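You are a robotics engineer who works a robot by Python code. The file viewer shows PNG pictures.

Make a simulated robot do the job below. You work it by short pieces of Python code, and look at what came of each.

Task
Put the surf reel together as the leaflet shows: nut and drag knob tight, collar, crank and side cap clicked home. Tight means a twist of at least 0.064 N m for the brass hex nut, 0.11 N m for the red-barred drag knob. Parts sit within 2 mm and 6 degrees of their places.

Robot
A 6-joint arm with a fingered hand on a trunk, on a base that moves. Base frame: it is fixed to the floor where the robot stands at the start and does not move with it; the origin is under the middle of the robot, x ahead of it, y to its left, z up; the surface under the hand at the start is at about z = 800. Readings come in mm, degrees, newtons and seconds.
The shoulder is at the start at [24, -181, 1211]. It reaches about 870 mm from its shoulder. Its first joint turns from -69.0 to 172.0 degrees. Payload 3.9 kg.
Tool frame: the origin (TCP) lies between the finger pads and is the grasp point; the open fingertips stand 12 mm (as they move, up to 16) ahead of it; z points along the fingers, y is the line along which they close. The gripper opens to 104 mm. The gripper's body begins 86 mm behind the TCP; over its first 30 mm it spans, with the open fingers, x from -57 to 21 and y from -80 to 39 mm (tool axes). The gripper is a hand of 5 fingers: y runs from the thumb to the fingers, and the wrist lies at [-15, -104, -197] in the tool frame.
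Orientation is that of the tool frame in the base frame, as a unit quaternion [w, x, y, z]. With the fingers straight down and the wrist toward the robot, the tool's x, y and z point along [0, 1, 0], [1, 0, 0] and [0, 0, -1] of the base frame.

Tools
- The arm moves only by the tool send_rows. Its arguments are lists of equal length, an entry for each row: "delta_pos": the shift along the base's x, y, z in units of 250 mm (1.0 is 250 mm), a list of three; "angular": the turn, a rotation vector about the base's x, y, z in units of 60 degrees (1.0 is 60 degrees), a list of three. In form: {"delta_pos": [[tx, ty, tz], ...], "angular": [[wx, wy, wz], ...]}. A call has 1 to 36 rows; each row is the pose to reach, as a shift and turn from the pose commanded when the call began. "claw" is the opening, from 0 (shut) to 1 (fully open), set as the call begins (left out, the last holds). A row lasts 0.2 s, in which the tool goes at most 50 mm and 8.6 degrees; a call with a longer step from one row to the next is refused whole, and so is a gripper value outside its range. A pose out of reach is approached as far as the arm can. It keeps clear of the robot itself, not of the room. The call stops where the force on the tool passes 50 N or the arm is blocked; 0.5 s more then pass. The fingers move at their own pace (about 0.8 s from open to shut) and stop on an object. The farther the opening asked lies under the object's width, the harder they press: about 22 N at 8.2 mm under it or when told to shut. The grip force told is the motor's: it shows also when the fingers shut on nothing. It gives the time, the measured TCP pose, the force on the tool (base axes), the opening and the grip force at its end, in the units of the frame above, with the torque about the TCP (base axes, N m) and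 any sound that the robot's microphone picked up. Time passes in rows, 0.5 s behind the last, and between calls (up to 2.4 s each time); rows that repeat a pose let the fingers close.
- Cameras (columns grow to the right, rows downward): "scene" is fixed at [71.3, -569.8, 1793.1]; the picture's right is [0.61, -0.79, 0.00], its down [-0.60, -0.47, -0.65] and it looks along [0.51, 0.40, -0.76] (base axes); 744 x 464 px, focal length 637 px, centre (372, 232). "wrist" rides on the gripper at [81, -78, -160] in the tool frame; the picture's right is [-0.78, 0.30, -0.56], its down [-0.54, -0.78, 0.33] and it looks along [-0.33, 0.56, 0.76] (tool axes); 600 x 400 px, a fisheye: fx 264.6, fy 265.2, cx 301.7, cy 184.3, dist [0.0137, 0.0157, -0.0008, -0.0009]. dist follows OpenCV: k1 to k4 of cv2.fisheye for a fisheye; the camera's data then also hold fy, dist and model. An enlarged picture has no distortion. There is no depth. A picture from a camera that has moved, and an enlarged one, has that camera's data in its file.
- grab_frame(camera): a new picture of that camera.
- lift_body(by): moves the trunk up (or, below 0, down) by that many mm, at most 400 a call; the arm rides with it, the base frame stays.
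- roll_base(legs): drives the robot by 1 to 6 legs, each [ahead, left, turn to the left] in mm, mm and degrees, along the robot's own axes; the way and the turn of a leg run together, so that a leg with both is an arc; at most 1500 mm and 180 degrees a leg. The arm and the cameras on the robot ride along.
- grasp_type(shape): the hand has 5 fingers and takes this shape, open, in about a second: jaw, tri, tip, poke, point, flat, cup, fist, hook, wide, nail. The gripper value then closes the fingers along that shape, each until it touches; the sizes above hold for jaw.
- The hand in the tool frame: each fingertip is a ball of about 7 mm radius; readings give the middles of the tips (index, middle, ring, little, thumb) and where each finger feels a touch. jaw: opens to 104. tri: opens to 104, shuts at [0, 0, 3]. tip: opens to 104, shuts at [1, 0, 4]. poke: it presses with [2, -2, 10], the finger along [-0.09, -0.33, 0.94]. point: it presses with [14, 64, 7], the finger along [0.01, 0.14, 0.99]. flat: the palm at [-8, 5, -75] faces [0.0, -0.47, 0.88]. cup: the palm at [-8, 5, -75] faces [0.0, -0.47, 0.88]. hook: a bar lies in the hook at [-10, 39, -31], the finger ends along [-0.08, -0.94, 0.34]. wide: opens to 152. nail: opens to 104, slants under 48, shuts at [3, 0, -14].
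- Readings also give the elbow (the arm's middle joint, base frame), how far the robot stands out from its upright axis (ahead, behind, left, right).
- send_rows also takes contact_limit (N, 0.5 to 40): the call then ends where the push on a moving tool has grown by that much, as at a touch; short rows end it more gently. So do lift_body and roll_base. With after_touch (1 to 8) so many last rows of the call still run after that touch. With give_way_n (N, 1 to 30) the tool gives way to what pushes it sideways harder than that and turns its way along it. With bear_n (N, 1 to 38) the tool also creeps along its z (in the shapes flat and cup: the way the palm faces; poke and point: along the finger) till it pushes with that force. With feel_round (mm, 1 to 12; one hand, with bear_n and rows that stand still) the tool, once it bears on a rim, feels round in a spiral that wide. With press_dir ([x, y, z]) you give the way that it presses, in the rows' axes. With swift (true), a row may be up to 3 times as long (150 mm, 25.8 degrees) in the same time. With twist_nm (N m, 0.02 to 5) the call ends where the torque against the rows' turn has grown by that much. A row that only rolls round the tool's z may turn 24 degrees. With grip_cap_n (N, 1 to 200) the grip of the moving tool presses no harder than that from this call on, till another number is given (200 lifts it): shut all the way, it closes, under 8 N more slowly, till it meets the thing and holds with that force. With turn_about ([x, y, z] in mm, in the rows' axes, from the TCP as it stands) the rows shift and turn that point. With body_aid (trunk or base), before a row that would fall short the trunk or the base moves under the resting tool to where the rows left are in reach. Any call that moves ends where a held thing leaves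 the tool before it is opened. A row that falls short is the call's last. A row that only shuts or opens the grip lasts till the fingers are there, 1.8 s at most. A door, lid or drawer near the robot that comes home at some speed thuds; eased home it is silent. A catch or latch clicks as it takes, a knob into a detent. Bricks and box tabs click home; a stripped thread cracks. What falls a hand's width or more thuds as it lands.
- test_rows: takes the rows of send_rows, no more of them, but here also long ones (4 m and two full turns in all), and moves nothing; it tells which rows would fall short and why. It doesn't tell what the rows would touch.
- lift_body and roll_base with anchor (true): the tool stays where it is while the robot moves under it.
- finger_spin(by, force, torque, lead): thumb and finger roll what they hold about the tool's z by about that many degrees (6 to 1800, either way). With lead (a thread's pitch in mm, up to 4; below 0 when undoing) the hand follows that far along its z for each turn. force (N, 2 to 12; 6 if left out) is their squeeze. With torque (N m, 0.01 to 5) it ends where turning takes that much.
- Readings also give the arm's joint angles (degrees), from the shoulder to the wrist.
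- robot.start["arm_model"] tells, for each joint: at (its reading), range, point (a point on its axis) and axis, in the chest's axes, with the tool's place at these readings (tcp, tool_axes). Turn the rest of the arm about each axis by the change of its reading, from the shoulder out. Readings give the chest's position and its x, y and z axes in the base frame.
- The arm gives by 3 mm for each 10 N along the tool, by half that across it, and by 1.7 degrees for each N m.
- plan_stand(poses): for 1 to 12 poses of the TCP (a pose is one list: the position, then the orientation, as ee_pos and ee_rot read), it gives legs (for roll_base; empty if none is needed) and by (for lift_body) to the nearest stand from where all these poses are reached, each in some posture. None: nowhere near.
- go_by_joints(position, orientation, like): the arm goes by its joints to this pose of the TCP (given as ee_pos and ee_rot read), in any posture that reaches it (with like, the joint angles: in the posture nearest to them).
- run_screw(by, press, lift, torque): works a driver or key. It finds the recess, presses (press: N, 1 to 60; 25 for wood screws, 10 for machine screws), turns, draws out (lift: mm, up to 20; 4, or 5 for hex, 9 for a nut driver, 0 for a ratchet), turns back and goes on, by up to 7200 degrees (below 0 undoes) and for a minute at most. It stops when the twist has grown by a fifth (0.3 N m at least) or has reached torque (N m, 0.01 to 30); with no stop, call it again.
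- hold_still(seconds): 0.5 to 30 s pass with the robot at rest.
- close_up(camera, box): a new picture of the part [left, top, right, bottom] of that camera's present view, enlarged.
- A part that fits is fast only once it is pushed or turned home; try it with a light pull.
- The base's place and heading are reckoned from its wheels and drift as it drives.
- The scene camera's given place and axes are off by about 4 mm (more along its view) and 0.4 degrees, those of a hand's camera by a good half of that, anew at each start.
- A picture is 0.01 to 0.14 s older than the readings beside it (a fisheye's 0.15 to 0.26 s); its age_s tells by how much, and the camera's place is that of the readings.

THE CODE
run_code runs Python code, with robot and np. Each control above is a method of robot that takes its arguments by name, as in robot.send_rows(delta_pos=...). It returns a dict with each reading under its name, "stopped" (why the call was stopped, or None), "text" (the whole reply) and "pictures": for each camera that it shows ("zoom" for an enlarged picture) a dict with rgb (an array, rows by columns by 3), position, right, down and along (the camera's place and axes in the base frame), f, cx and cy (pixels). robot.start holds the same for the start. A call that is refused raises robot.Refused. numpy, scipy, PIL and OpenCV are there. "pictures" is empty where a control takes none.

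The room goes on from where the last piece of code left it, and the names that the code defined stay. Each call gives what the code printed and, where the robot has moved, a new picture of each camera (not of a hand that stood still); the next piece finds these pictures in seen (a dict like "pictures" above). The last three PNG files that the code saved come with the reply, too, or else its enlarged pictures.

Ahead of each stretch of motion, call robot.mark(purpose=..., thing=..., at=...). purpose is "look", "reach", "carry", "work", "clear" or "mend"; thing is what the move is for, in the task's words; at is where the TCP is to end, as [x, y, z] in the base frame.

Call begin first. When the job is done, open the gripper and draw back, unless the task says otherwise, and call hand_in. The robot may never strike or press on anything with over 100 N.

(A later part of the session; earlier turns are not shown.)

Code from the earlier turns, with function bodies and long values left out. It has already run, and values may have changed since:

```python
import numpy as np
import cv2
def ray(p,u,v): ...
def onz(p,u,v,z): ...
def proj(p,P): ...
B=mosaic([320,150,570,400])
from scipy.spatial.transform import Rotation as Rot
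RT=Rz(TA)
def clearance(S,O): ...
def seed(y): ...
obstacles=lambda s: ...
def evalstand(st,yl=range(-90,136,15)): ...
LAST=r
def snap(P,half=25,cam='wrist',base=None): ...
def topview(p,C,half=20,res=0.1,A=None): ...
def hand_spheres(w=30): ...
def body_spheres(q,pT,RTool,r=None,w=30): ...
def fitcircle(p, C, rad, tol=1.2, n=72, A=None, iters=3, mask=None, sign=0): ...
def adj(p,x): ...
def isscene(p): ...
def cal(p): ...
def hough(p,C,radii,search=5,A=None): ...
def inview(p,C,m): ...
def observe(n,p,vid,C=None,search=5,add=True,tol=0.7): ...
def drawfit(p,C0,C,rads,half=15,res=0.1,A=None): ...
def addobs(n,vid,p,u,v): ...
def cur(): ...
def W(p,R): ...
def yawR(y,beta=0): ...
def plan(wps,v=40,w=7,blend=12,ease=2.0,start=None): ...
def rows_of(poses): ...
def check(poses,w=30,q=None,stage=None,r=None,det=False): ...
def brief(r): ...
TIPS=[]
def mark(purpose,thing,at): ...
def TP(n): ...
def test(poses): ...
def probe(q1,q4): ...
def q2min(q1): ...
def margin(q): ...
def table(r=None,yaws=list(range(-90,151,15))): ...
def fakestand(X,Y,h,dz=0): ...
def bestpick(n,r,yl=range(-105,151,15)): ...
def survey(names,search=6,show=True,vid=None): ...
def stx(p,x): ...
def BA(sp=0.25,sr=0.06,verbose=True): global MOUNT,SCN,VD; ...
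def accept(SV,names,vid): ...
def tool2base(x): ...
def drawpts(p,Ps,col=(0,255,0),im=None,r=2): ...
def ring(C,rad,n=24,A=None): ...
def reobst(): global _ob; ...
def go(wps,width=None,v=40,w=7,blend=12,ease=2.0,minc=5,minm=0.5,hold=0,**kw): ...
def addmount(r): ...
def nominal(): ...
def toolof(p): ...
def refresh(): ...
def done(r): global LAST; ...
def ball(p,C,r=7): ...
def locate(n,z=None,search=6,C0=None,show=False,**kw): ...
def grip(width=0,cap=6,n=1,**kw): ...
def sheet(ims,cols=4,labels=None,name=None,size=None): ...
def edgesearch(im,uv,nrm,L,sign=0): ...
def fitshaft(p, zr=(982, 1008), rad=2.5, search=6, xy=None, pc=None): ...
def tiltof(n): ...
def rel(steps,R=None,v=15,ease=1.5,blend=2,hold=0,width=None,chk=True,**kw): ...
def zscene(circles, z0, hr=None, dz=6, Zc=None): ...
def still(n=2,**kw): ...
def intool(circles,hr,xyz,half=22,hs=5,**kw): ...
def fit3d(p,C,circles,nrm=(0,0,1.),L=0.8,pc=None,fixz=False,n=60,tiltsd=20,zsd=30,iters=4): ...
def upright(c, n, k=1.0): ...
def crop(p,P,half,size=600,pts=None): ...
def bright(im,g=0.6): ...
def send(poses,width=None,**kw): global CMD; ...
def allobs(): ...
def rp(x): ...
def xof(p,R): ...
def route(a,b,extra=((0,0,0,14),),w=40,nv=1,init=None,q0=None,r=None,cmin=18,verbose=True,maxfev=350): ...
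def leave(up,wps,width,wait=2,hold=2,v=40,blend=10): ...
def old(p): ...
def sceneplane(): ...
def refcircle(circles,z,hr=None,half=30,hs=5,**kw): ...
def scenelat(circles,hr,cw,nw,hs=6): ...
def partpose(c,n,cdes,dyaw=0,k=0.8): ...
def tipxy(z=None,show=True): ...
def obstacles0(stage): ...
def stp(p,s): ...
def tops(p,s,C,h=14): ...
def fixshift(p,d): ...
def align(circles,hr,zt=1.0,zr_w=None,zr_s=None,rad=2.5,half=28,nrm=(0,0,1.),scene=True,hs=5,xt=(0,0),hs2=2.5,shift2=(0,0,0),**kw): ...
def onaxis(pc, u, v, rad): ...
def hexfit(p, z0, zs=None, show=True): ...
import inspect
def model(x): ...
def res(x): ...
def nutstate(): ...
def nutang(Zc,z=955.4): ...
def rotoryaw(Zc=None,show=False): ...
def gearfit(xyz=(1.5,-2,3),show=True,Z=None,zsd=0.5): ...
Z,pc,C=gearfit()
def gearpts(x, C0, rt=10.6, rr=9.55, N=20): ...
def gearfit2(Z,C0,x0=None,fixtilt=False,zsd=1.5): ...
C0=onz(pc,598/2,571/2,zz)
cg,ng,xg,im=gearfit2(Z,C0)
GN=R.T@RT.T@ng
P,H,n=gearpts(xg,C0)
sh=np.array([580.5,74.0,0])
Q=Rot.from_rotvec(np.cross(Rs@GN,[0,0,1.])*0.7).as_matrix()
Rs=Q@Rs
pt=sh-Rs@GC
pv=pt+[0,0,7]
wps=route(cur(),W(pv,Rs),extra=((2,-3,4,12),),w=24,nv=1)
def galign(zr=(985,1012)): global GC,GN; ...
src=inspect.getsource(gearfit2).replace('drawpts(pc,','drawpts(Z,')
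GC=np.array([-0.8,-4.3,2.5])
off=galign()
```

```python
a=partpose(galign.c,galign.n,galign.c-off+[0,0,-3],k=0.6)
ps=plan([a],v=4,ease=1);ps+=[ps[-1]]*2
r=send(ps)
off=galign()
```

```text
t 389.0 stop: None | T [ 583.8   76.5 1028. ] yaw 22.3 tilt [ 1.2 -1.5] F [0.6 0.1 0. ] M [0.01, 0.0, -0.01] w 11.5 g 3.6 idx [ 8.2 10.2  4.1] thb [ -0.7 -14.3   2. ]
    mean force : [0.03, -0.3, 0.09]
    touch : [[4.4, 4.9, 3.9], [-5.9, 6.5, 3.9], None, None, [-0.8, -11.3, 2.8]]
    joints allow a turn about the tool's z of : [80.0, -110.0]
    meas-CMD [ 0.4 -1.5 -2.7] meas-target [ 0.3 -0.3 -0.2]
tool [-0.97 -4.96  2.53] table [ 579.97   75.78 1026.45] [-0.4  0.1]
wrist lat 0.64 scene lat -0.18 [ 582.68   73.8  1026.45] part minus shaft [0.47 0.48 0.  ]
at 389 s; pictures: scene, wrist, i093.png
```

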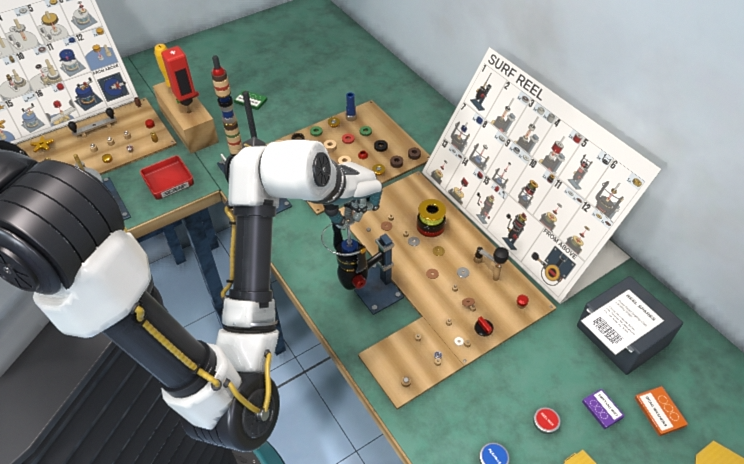

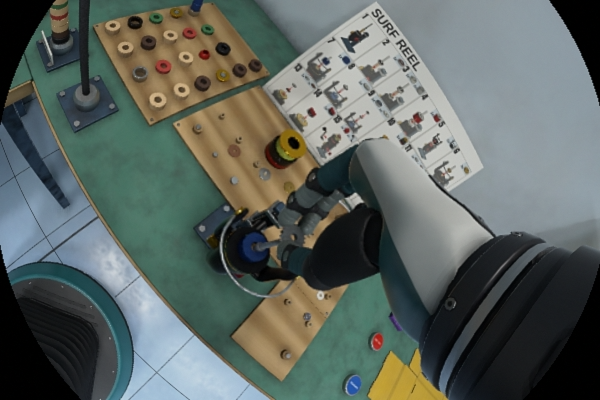

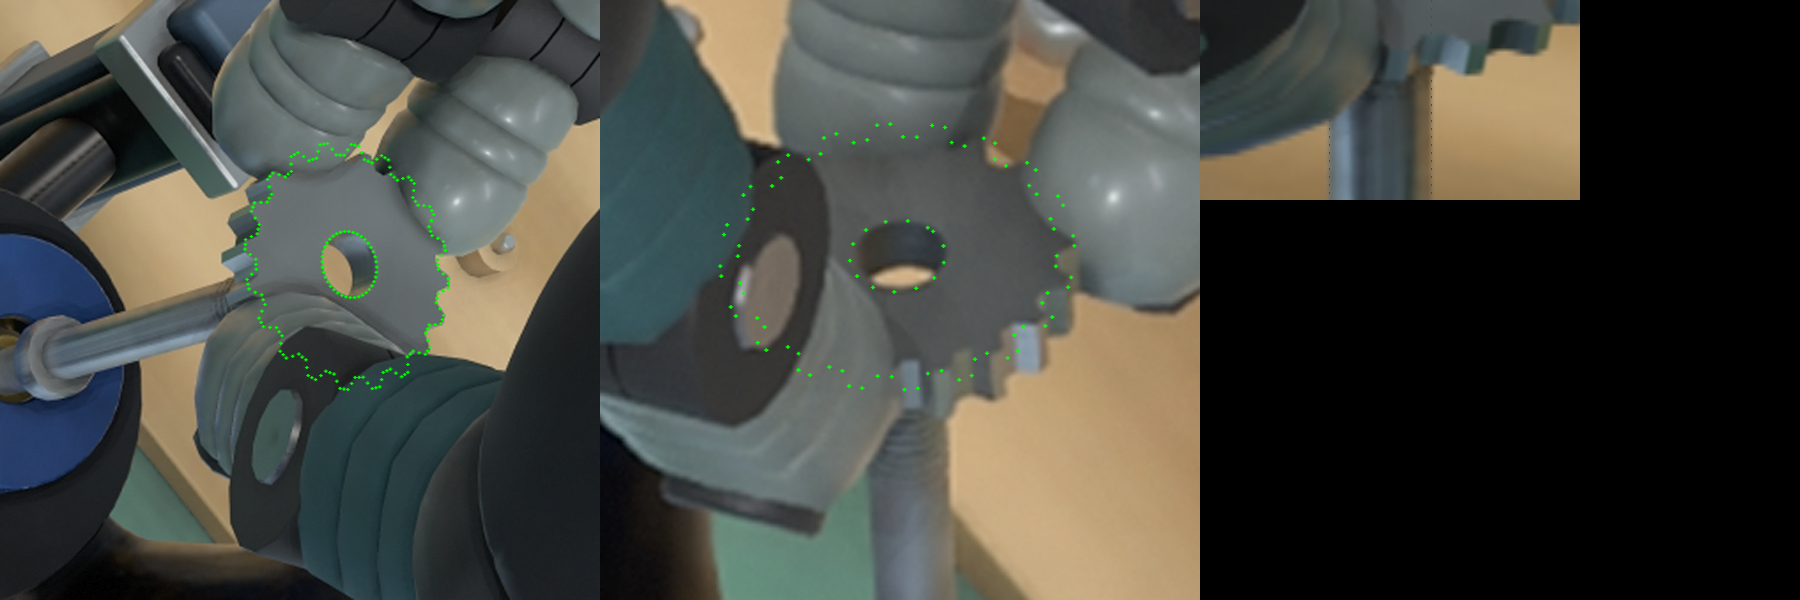

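```python
d=np.array([-0.5,-0.6,0])
mark('carry','ratchet gear',[583.3,76,978])
r=rel([d+[0,0,-1],d+[0,0,-14]],v=2.5,ease=1,blend=0.5,hold=1,contact_limit=1.5)
base=refresh();Zf=snap(tool2base(GC),24,base=base);Zc=snap(tool2base(GC),30,'scene');sheet([bright(Zf['rgb'],0.8),bright(crop(Zc,tool2base(GC)+RT@[3,-1,0],20,600),0.8)],2)
```

```text
t 390.7 stop: stopped in row 6: the force on the tool changed by as much as was asked; the commanded pose now lies on the row's line, as far along as the tool got | T [ 583.3   76.9 1020.1] yaw 22.3 tilt [ 1.2 -1.5] F [0.6 0.6 0. ] M [0.02, 0.0, 0.01] w 11.8 g 3.9 idx [ 8.2 10.2  4.1] thb [ -1.2 -13.8   2.2]
    touch : [[4.0, 4.7, 3.2], [-5.5, 7.0, 3.8], None, None, [-2.1, -11.0, 2.1]]
    joints allow a turn about the tool's z of : [80.0, -110.0]
    stopped in row 6 : the force on the tool changed by as much as was asked; the commanded pose now lies on the row's line, as far along as the tool got
at 391 s; pictures: scene, wrist, i094.png
```

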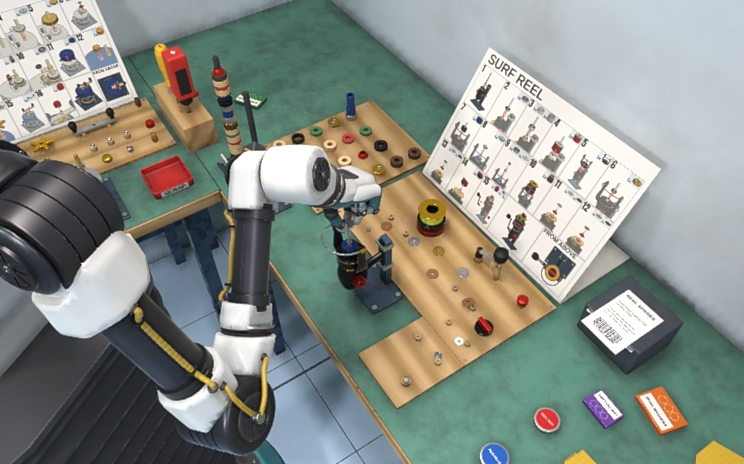

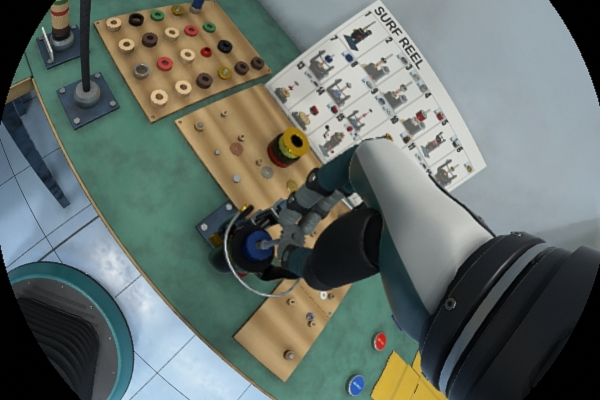

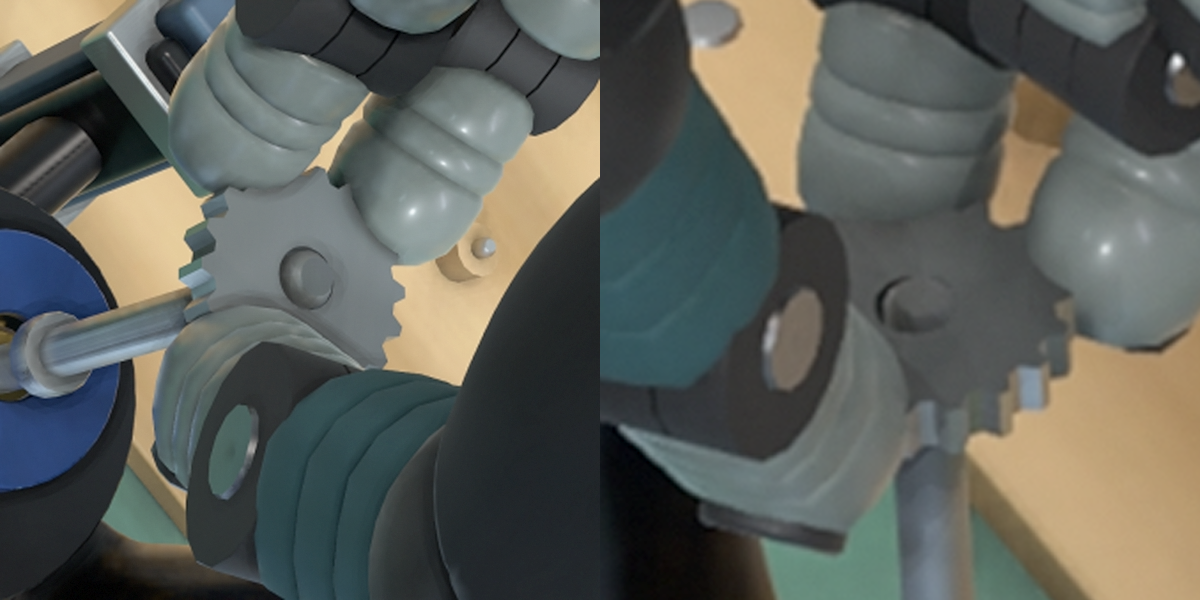

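```python
r=rel([[0.2,-0.2,-20],[0.4,-0.3,-46]],v=6,ease=2,blend=0.5,hold=1,contact_limit=3.5)
base=refresh();Zf=snap(tool2base(GC),24,base=base);Zc=snap(tool2base(GC),30,'scene');sheet([bright(Zf['rgb'],0.8),bright(crop(Zc,tool2base(GC)+RT@[3,-1,0],20,600),0.8)],2)
```

```text
t 393.5 stop: stopped in row 11: the force on the tool changed by as much as was asked; the commanded pose now lies on the row's line, as far along as the tool got | T [582.7  75.7 978.5] yaw 22.3 tilt [ 1.2 -1.5] F [-0.9  0.3  0.1] M [0.01, 0.02, 0.03] w 11.1 g 5.6 idx [8.2 9.4 4.1] thb [  0.8 -13.    1.5]
    touch : [[4.8, 5.0, 4.3], [-6.5, 7.4, 3.1], None, None, [-0.2, -11.6, 1.5]]
    joints allow a turn about the tool's z of : [20.0, -110.0]
    stopped in row 11 : the force on the tool changed by as much as was asked; the commanded pose now lies on the row's line, as far along as the tool got
at 394 s; pictures: scene, wrist, i095.png
```

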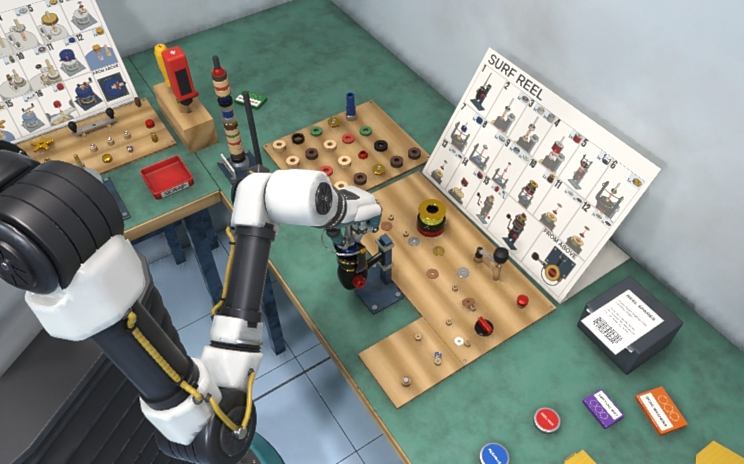

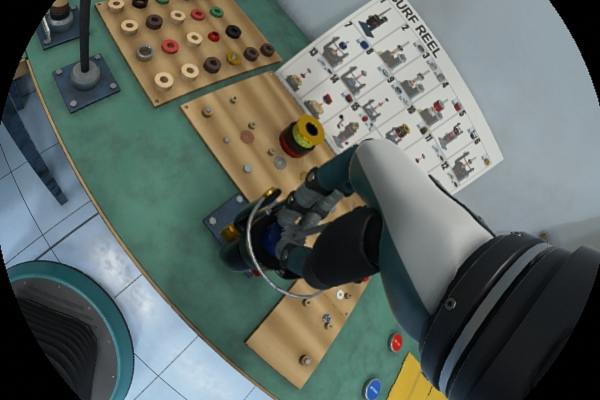

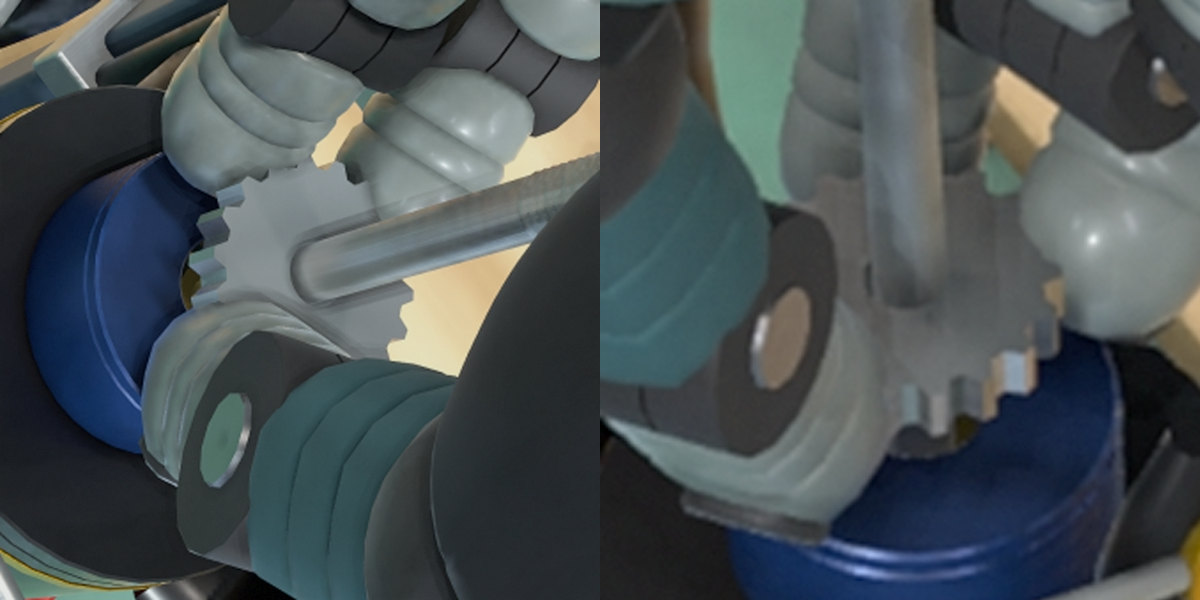

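```python
p,R=cur()
up=W([p[0],p[1],1034],yawR(22))
Rg=yawR(45);c=np.array([688,-111.3,808.6]);pg=c-Rg@np.array([3.3,-3.5,0]);pg[2]=850
wps=route(up,W(pg,Rg),w=30,nv=1)
mark('reach','white washer',[pg[0],pg[1],801])
r=leave(up,wps,24,wait=3,hold=0)
r=done(robot.grasp_type(shape='nail'))
STAGE=8
cw_=locate('white',z=808.6,C0=c);imw=locate.im
base=refresh();Zg=snap(RT@cw_,40,base=base);Zc=snap(RT@np.array([582.9,74.2,966]),30,'scene');rotoryaw()
sheet([imw,bright(topview(cal(Zg),RT@cw_,40,0.15),0.8),bright(Zc['rgb'],0.8)],3)
```

```text
route [[705.0, -4.0, 996.0, 25.0]] len 469 pen 101 margin 11 clear 8 q2max 62
check: rows 5 margin 10 clearance -3 ('shaft', 18) step 4 q [ -6.  23.   0. 134.   9. -91.  25.]
check: rows 11 margin 9 clearance 39 ('shaft', 24) step 15 q [-17.  57.   0.  87.  72. -36. -21.]
t 398.4 stop: None | T [ 693.4 -112.5  849.7] yaw 45.1 tilt [0.2 0.2] F [ 0.3  1.  -0.1] M [0.02, -0.01, 0.06] w 25.4 g 0.0 idx [ 8.8 19.   4.4] thb [ -0.1 -20.1   2.6]
    joints allow a turn about the tool's z of : [190.0, -70.0]
    meas-CMD [ 0.2  0.2 -1. ] meas-target [ 0.6 -1.3 -0.3]
t 399.4 stop: None | T [ 693.5 -112.6  849.8] yaw 45.1 tilt [0.2 0.2] F [-0.6  0.4 -1. ] M [0.02, -0.01, -0.02] w 97.8 g 0.1 idx [ 0.5 56.6  3.7] thb [  0.6 -59.3   2.2]
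white at [ 687.26 -108.6   808.6 ] shift [-0.74  2.7   0.  ] r 7.94 inl 1.00
rotor yaw from first setting 2.8 (px 948)
at 399 s; pictures: scene, wrist, i096.png
```

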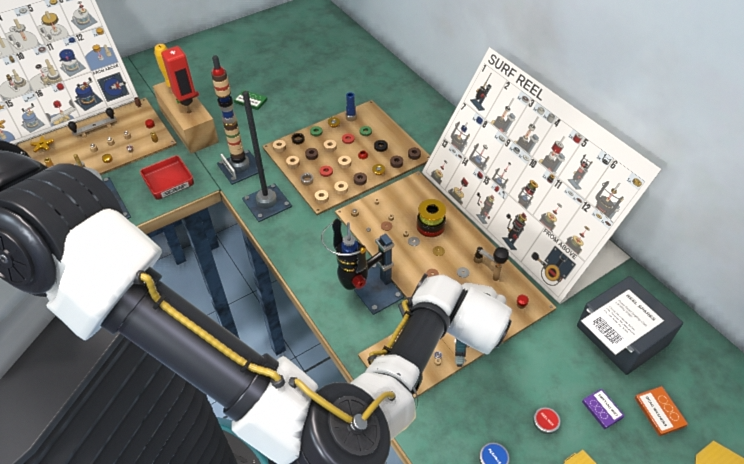

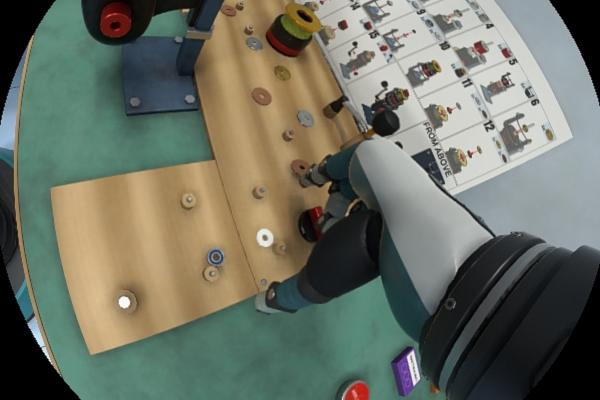

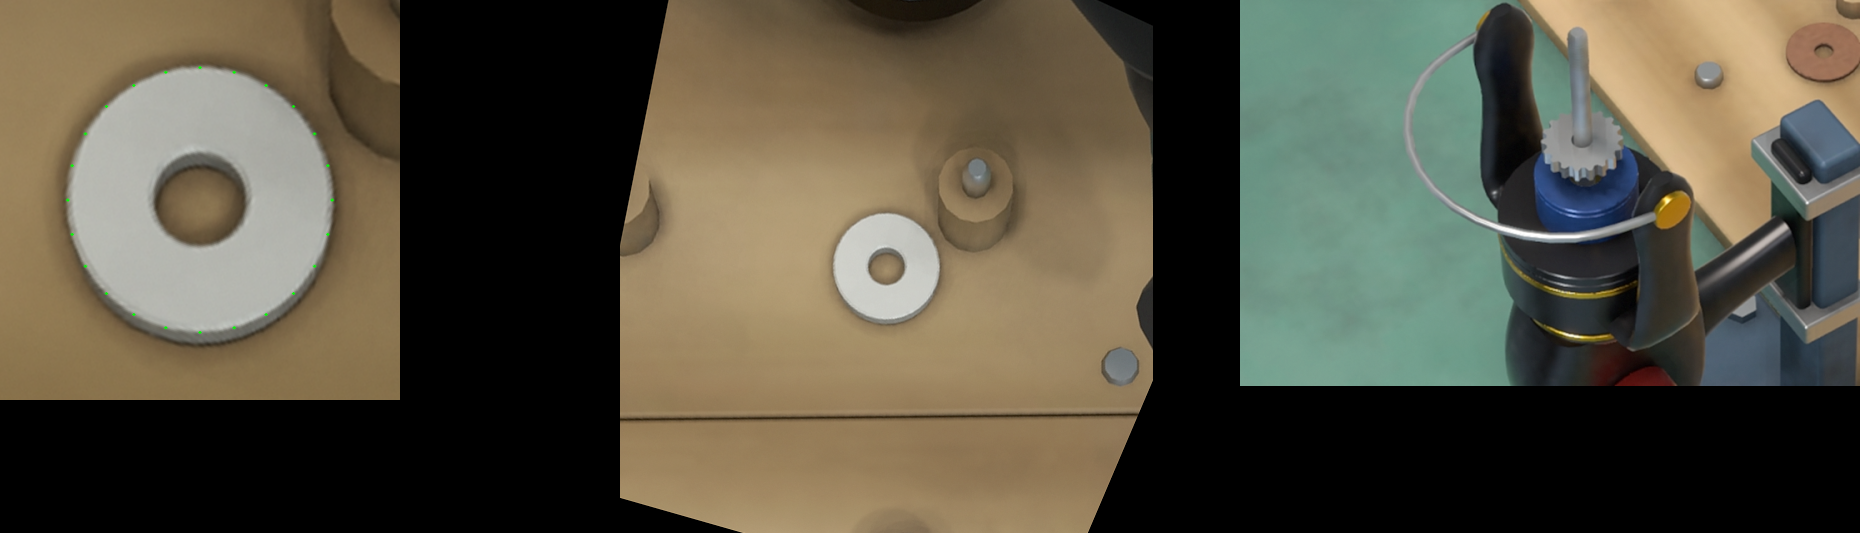

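```python
print(LAST['fingertips'])
print([ (t[0],t[1],t[3].round().tolist()) for t in TIPS if t[0]=='nail'][:40:5])
p,R=cur()
Zk=snap(RT@np.array([738,-112,822]),45,base=base);Zs=snap(tool2base([0,0,-30]),70,'scene')
sheet([bright(Zk['rgb'],0.7),bright(Zs['rgb'],0.8),bright(crop(B,RT@np.array([738,-112,822]),35,500),0.8)],3)
```

```text
[[0.5, 56.6, 3.7], [-9.4, -3.5, -44.9], [-25.3, -6.7, -56.2], [-35.7, -8.3, -62.3], [0.6, -59.3, 2.2]]
[('nail', 96.9, [[0.0, 58.0, 2.0], [-9.0, -4.0, -47.0], [-25.0, -8.0, -55.0], [-36.0, -8.0, -62.0], [0.0, -59.0, 2.0]]), ('nail', 11.4, [[4.0, 8.0, -14.0], [-9.0, -4.0, -47.0], [-24.0, -7.0, -55.0], [-36.0, -8.0, -62.0], [2.0, -17.0, -15.0]]), ('nail', 25.9, [[2.0, 20.0, -14.0], [-9.0, -4.0, -48.0], [-25.0, -8.0, -56.0], [-36.0, -8.0, -62.0], [2.0, -21.0, -15.0]]), ('nail', 13.6, [[3.0, 13.0, -13.0], [-9.0, -3.0, -51.0], [-25.0, -6.0, -60.0], [-36.0, -8.0, -65.0], [3.0, -14.0, -15.0]]), ('nail', 26.0, [[2.0, 20.0, -13.0], [-9.0, -4.0, -46.0], [-25.0, -7.0, -56.0], [-36.0, -8.0, -62.0], [2.0, -21.0, -16.0]])]
at 399 s; pictures: i097.png
```

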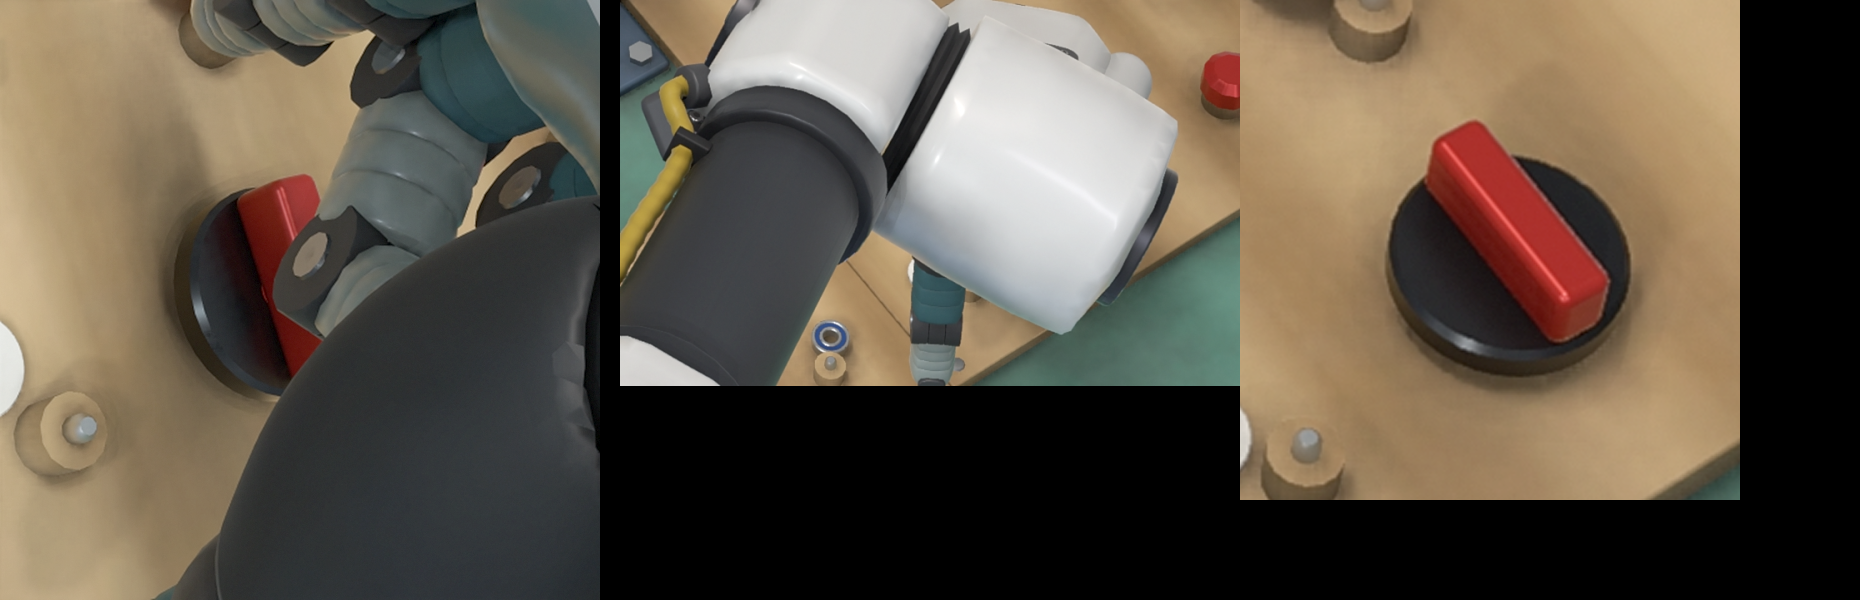

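```python
pk=cal(Zk);p,R=cur()
def onx(u,v,x):
    o,d=ray(pk,u,v);o=R.T@(RT.T@o-p);d=R.T@RT.T@d;return o+d*(x-o[0])/d[0]
print('mid PIP',onx(392,57,-2).round(1),'DIP',onx(311,255,-2).round(1),'ring PIP',onx(518,186,-18.5).round(1),'low',onx(350,92,-3).round(1),onx(272,295,-3).round(1),onx(476,215,-19).round(1))
# knob bar from the scene mosaic
P0=RT@np.array([738,-112,822]);pb=cal(B);uv0=proj(pb,P0)[0];s=B['f']/((P0-pb['position'])@pb['along']);k=500/(70*s)
def Bpix(u,v): return uv0+(np.array([u,v])-250)/k
for z in (826,829,832):
    print(z,[ (RT.T@onz(pb,*Bpix(u,v),z)).round(1)[:2].tolist() for u,v in [(195,140),(236,120),(367,277),(320,303)]],'wrist',[(RT.T@onz(pk,u,v,z)).round(1)[:2].tolist() for u,v in [(278,180),(314,176)]])
for z in (816,819):print(z,[ (RT.T@onz(pb,*Bpix(u,v),z)).round(1)[:2].tolist() for u,v in [(150,252),(390,255),(270,157),(270,352)]])
```

```text
mid PIP [ -2.   30.3 -29.6] DIP [ -2.    3.3 -25.1] ring PIP [-18.5  19.1 -37.7] low [ -3.  29. -21.] [ -3.    0.3 -17.8] [-19.   17.4 -30.6]
826 [[740.9, -95.4], [747.9, -95.9], [746.9, -125.9], [738.8, -125.6]] wrist [[738.1, -97.0], [745.6, -98.0]]
829 [[739.4, -96.7], [746.3, -97.2], [745.4, -127.1], [737.3, -126.9]] wrist [[735.5, -97.2], [742.8, -98.2]]
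832 [[737.9, -98.0], [744.8, -98.5], [743.9, -128.4], [735.8, -128.1]] wrist [[732.9, -97.5], [740.1, -98.5]]
816 [[729.0, -102.1], [757.0, -120.8], [753.1, -99.0], [732.8, -124.0]]
819 [[727.5, -103.4], [755.4, -122.0], [751.5, -100.3], [731.4, -125.2]]
at 399 s; pictures: none, as the robot has not moved
```

```python
Rg=yawR(48);pg=cw_-Rg@np.array([3.3,-3.5,0]);pg[2]=815
r=go([W([pg[0],pg[1],835],Rg),W(pg,Rg)],width=26,v=10,blend=3,hold=2,minc=-20)
cw_=locate('white',z=808.6,C0=cw_);p,R=cur();print('tool',R.T@(cw_-p));sheet([locate.im,bright(snap(RT@cw_,40)['rgb'],0.8)],2)
```

```text
check: rows 8 margin 49 clearance 122 ('rotor', 7) step 4 q [-11.  51.   0.  80.  73. -40. -33.]
t 401.3 stop: None | T [ 692.6 -110.3  812.9] yaw 47.8 tilt [ 0.1 -0.2] F [ 0.4 -0.3 -0.1] M [-0.01, 0.01, 0.0] w 27.1 g 0.1 idx [  1.1  19.7 -14.3] thb [  1.7 -20.3 -15.4]
    mean force : [-0.1, 0.16, -0.02]
    joints allow a turn about the tool's z of : [180.0, -50.0]
    meas-CMD [-0.4 -0.7 -2.2] meas-target [ 0.6 -2.1 -2.1]
white at [ 687.41 -108.51  808.6 ] shift [0.15 0.09 0.  ] r 7.95 inl 1.00
tool [ 3.26420174 -2.74395323  5.87104793]
at 401 s; pictures: scene, wrist, i098.png
```

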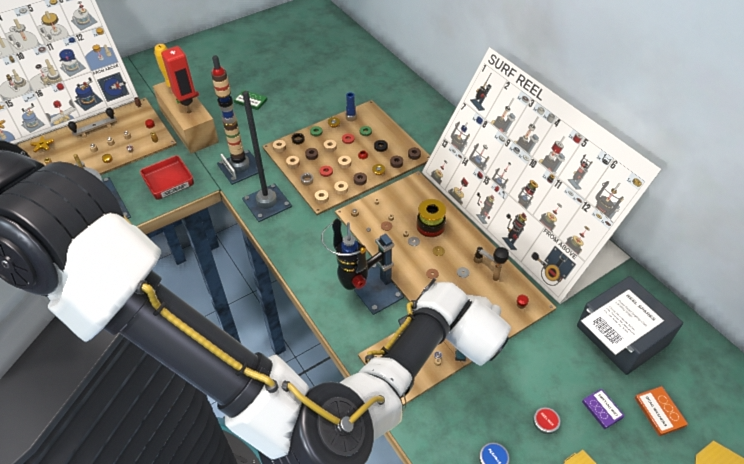

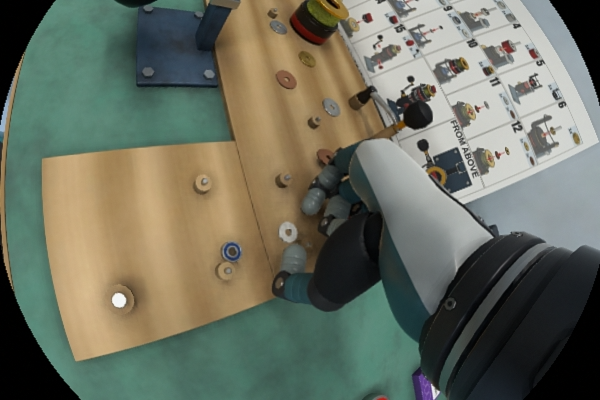

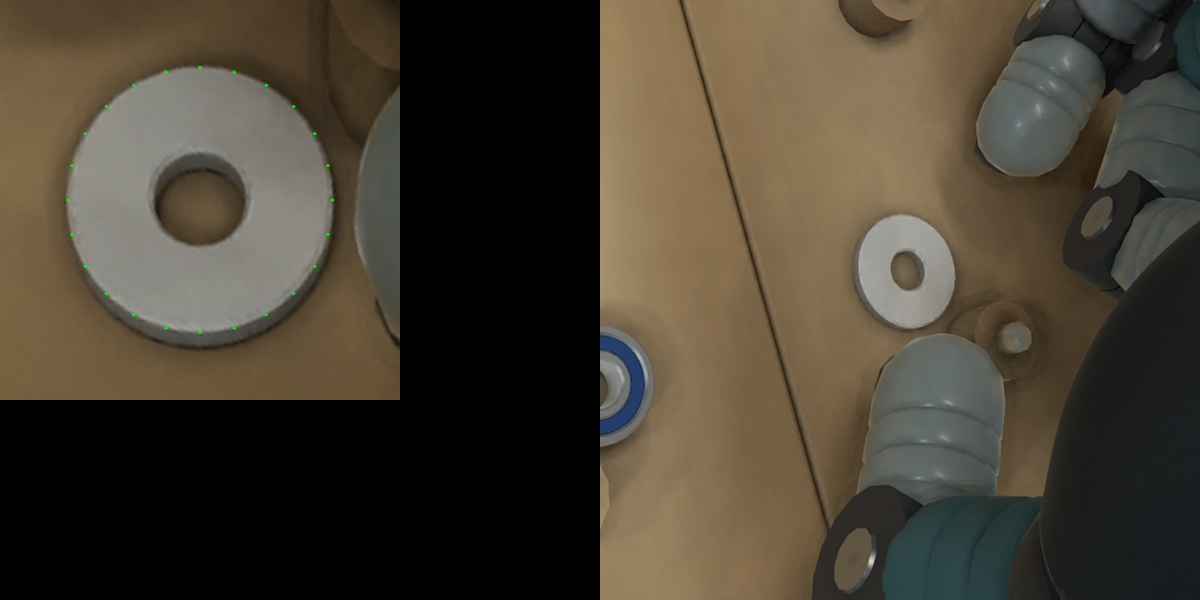

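```python
def nailpick(name,thing,c,cap=5,lift=24,zdown=803.5):
    p,R=cur();e=c-(p+R@np.array([3.3,-3.5,0]));e[2]=0
    r=rel([e+[0,0,-3],e+[0,0,zdown-p[2]]],v=5,ease=1,blend=1)
    r=still(5,bear_n=3)
    if LAST['ee_pos'][2]>802.5: print('stopped high');return None
    r=still(5,claw=0,grip_cap_n=cap,bear_n=3)
    mark('carry',thing,[585,75,1020])
    r=rel([[0,0,lift]],v=8,ease=1,hold=2);return r
r=nailpick('white','white washer',cw_)
CW=[(7.95,0),(2.85,0)]
t=intool(CW,[7.95,2.85],[3.7,-4.4,-9],zsd=2);sheet([bright(intool.im,0.8)])
```

```text
t 402.6 stop: None | T [ 693.1 -110.6  801.6] yaw 47.9 tilt [ 0.2 -0.2] F [-0.3  0.9 -0.3] M [-0.01, 0.01, 0.01] w 27.0 g 0.1 idx [  1.8  21.4 -14. ] thb [  1.7 -20.3 -15.4]
    joints allow a turn about the tool's z of : [170.0, -50.0]
    meas-CMD [-0.4 -1.4 -2.6] meas-target [ 0.9 -2.4 -1.9]
t 404.0 stop: None | T [ 694.  -108.8  800.1] yaw 47.9 tilt [ 0.3 -0.2] F [1.4 0.5 3.4] M [0.01, -0.03, -0.01] w 26.7 g 0.0 idx [  2.1  19.3 -14.1] thb [  3.4 -21.3 -15.4]
    mean force : [-0.06, 0.37, 1.9]
    touch : [[5.7, 16.1, -7.1], None, None, None, None]
    joints allow a turn about the tool's z of : [170.0, -50.0]
t 405.9 stop: None | T [ 694.  -110.4  800.5] yaw 47.9 tilt [ 0.2 -0.3] F [0.7 0.2 3.4] M [0.03, -0.02, -0.02] w 8.9 g 5.4 idx [  4.1   9.9 -13.9] thb [  1.2 -13.6 -15.4]
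    mean force : [0.45, 0.03, 3.2]
    touch : [[6.8, 9.3, -7.5], None, None, None, [6.3, -9.0, -7.8]]
    joints allow a turn about the tool's z of : [170.0, -50.0]
t 407.3 stop: None | T [ 692.8 -110.2  823. ] yaw 47.9 tilt [ 0.2 -0.3] F [0.4 0.4 0.3] M [0.03, 0.0, 0.0] w 8.4 g 3.3 idx [  3.4  10.5 -12.5] thb [  1.2 -13.6 -15.4]
    mean force : [-0.36, -0.32, 0.46]
    touch : [[6.4, 6.1, -7.4], None, None, None, [6.1, -8.9, -7.7]]
    joints allow a turn about the tool's z of : [180.0, -60.0]
    meas-CMD [-0.7 -1.  -5.2] meas-target [-1.2  0.2 -1.5]
tool [ 5.65  1.02 -4.8 ] table [ 688.33 -104.2   830.15] tilt [-3.4 -1.3] inl 0.38
at 407 s; pictures: scene, wrist, i099.png
```

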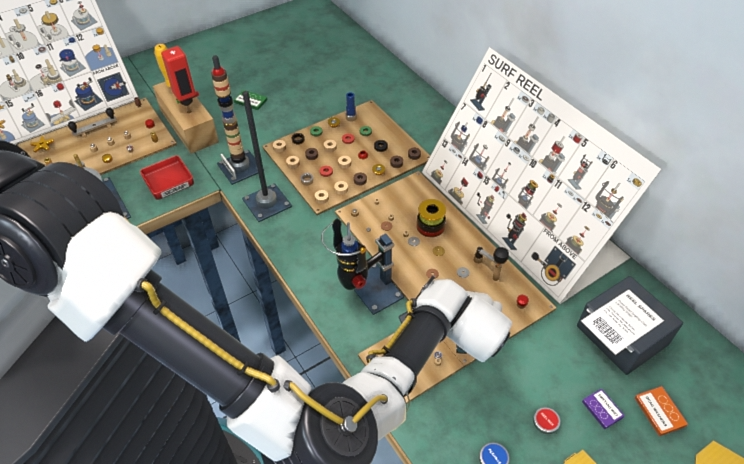

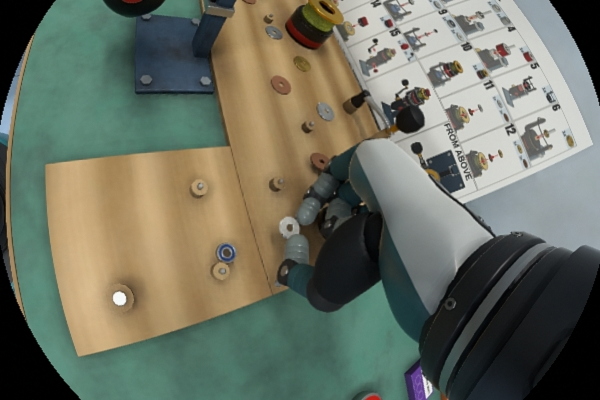

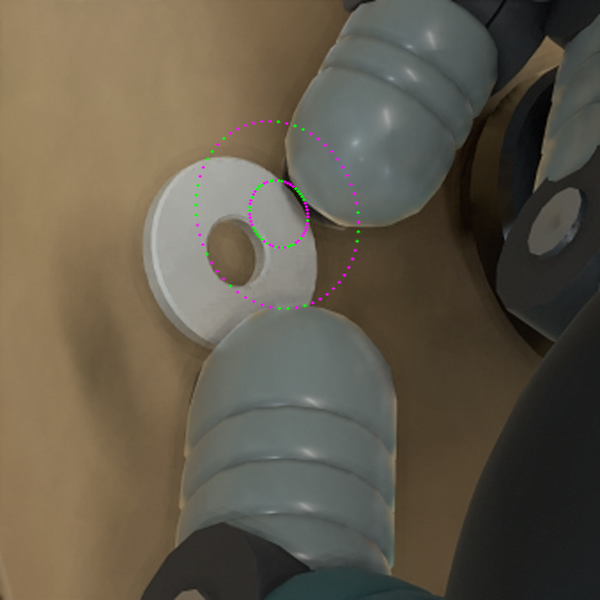

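```python
t=intool(CW,[7.95,2.85],[8.5,-4,-8.5],zsd=0.3,hs=6);print(fit3d.scale);sheet([bright(intool.im,0.8)])
```

```text
tool [ 9.88 -5.93 -8.5 ] table [ 680.52 -106.5   833.84] tilt [-0.   0.9] inl 0.87
0.9874365070436676
at 407 s; pictures: i100.png
```

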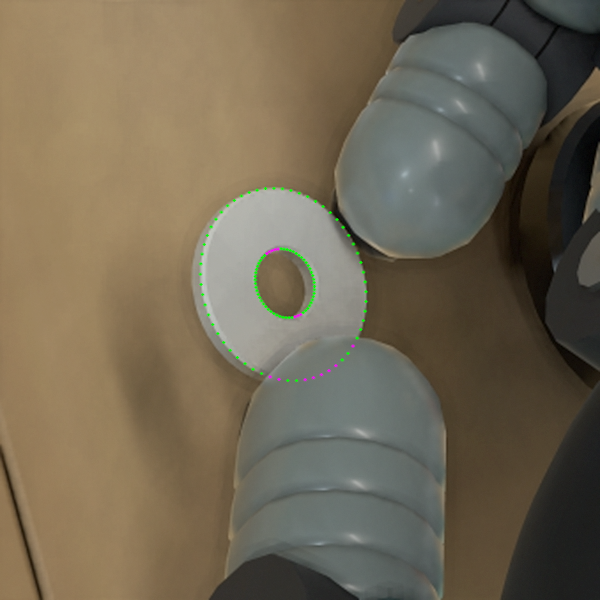

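```python
r=still(3,claw=0,grip_cap_n=3)
t=intool(CW,[7.95,2.85],[9.9,-5.9,-8.5],zsd=0.3,hs=4);sheet([bright(intool.im,0.8)])
```

```text
t 408.0 stop: None | T [ 692.9 -110.1  823.1] yaw 47.9 tilt [ 0.2 -0.3] F [ 0.2 -0.7  0.6] M [-0.01, 0.02, -0.02] w 8.4 g 3.4 idx [  3.4  10.5 -12.5] thb [  1.2 -13.6 -15.4]
    mean force : [-0.33, 0.37, 0.01]
    touch : [[6.4, 5.1, -7.1], None, None, None, [5.9, -8.9, -7.3]]
    joints allow a turn about the tool's z of : [180.0, -60.0]
tool [ 9.88 -5.93 -8.5 ] table [ 680.66 -106.54  833.95] tilt [-0.1  1. ] inl 0.88
at 408 s; pictures: scene, wrist, i101.png
```

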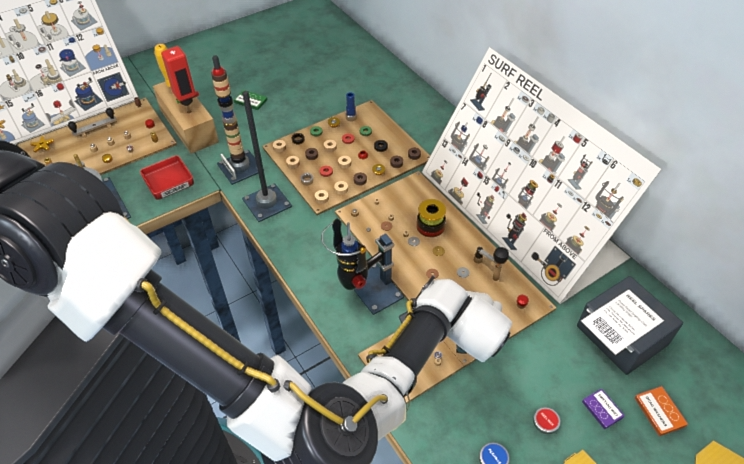

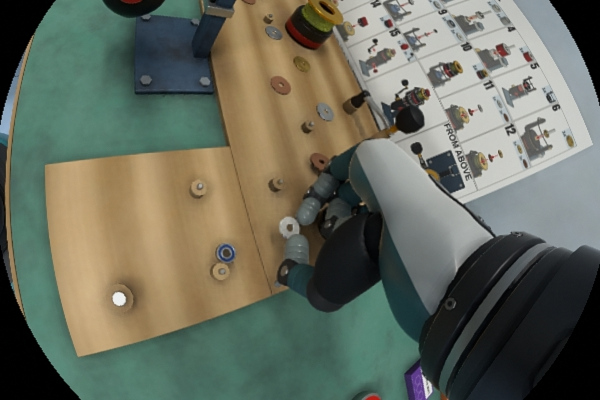

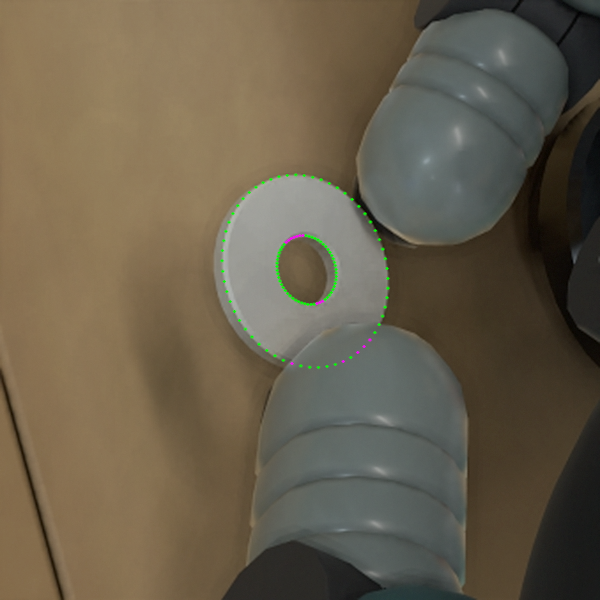

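```python
HC=np.array([9.9,-5.9,-8.5])
Rs=yawR(22);sh=np.array([579.3,75.0,0])
pt=sh-Rs@HC;pt[2]=1018.5
pv=pt+[2,-1,9]
def route2(a,b,extra,w=20,**kw):
    return route(a,b,extra=extra,w=w,**kw)
wps=route(cur(),W(pv,Rs),extra=((9.9,-5.9,-12,9),),w=16,nv=1,cmin=16)
ps=plan(wps+[W(pt,Rs)],v=34,blend=8,ease=2.5)
for x in ps:print(x[0].round(),end=' ')
```

```text
route [[679.0, 19.0, 1005.0, 34.0]] len 457 pen 3 margin 9 clear 3 q2max 62
[ 692. -105.  831.] [690. -94. 847.] [689. -76. 871.] [687. -58. 897.] [685. -39. 923.] [683. -21. 948.] [681.  -3. 974.] [678.  16. 999.] [ 657.   31. 1011.] [ 629.   46. 1018.] [ 604.   60. 1024.] [ 591.   67. 1022.] [ 588.   68. 1018.]
at 408 s; pictures: none, as the robot has not moved
```

```python
r=go(wps+[W(pt,Rs)],hold=2,v=34,blend=8,ease=2.5,minc=3)
off=align(CW,[7.95,2.85],zt=-8.5,zr_w=(985,1008),xt=(9.9,-5.9),zsd=0.3,half=24)
```

```text
check: rows 15 margin 9 clearance 28 ('shaft', 24) step 11 q [ -7.  30.   0. 135.  14. -90.  31.]
t 411.9 stop: None | T [ 591.3   65.3 1017. ] yaw 22.3 tilt [0.2 0.1] F [ 0.4  0.  -0.7] M [0.01, 0.0, 0.03] w 8.5 g 3.3 idx [  3.4  10.5 -12.5] thb [  1.2 -13.6 -15.4]
    mean force : [0.06, 0.1, -0.1]
    touch : [[6.5, 5.7, -7.0], None, None, None, [6.0, -9.4, -7.9]]
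    joints allow a turn about the tool's z of : [70.0, -60.0]
    meas-CMD [ 1.3 -2.4 -4.2] meas-target [ 2.8 -2.8 -1.5]
part(wrist) [ 582.48   73.57 1026.47] tilt [0.4 0.1] inl 0.86 tool [10.1  -6.02 -8.5 ]
  wrist lateral 0.58 along [0.35 0.94 0.  ] r 2.6
  scene lateral -3.39 inl 0.68 [ 585.77   72.76 1026.47]
  part minus shaft [ 3.5  -0.68  0.  ] shaft in robot frame [578.98  74.25]
at 412 s; pictures: scene, wrist, i102.png
```

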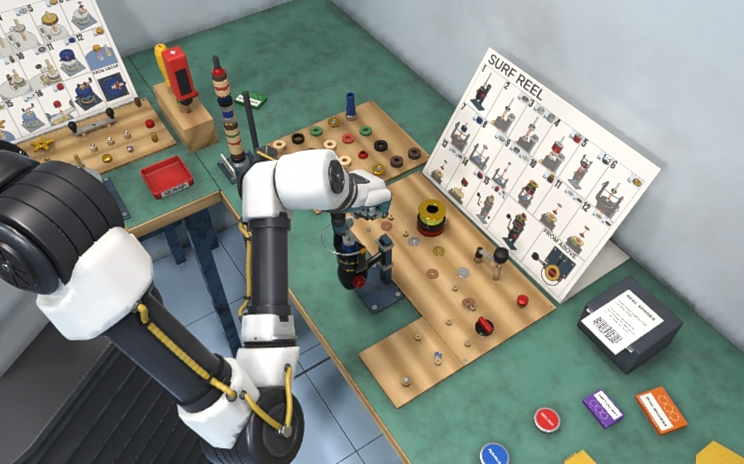

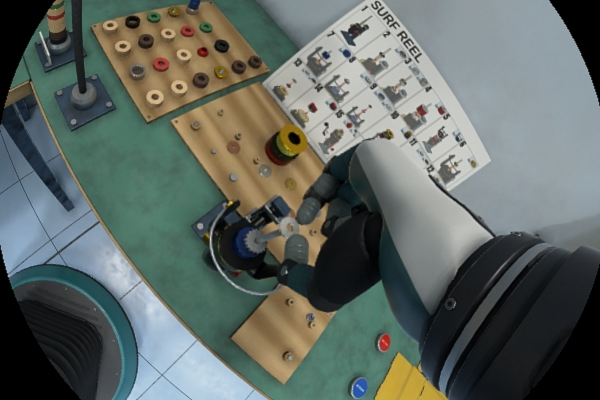

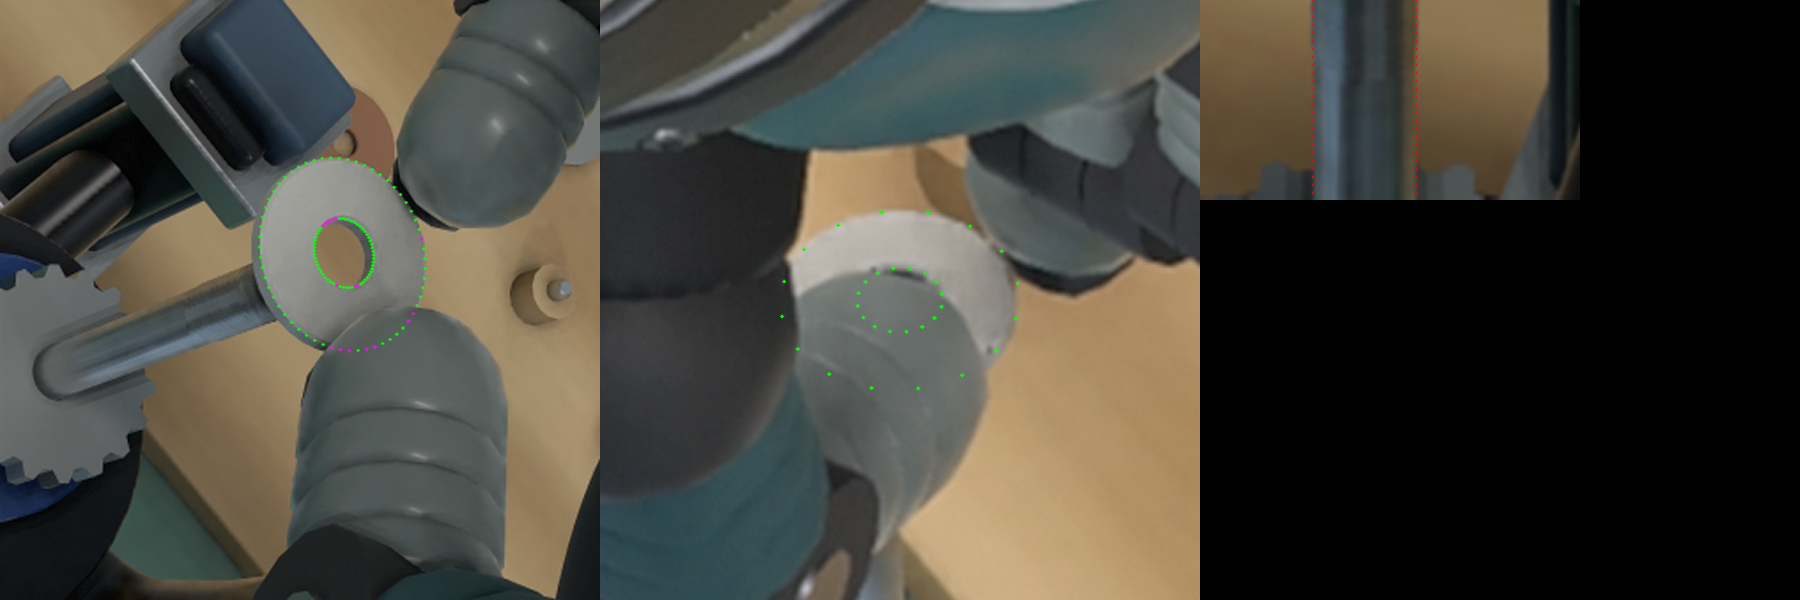

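```python
r=rel([-off+[0,0,-2.5]],v=4,ease=1,hold=2)
off=align(CW,[7.95,2.85],zt=-8.5,zr_w=(985,1004),xt=(10,-6),zsd=0.3,half=24)
```

```text
t 412.8 stop: None | T [ 587.7   67.4 1014.7] yaw 22.3 tilt [0.2 0.1] F [-0.4  0.5 -0.2] M [-0.03, 0.04, 0.02] w 8.5 g 3.2 idx [  3.4  10.5 -12.5] thb [  1.2 -13.6 -15.4]
    mean force : [0.3, 0.09, 0.06]
    touch : [[7.5, 5.8, -6.6], None, None, None, [6.0, -8.1, -8.1]]
    joints allow a turn about the tool's z of : [70.0, -110.0]
    meas-CMD [ 1.2 -1.  -4. ] meas-target [-0.7  0.2 -0.8]
part(wrist) [ 578.1    75.51 1023.16] tilt [0.5 0.6] inl 0.82 tool [10.1  -5.99 -8.5 ]
  wrist lateral 0.80 along [0.35 0.94 0.  ] r 2.6
  scene lateral 0.42 inl 0.71 [ 582.25   74.26 1023.16]
  part minus shaft [-0.01  0.86  0.  ] shaft in robot frame [578.11  74.65]
at 413 s; pictures: scene, wrist, i103.png
```

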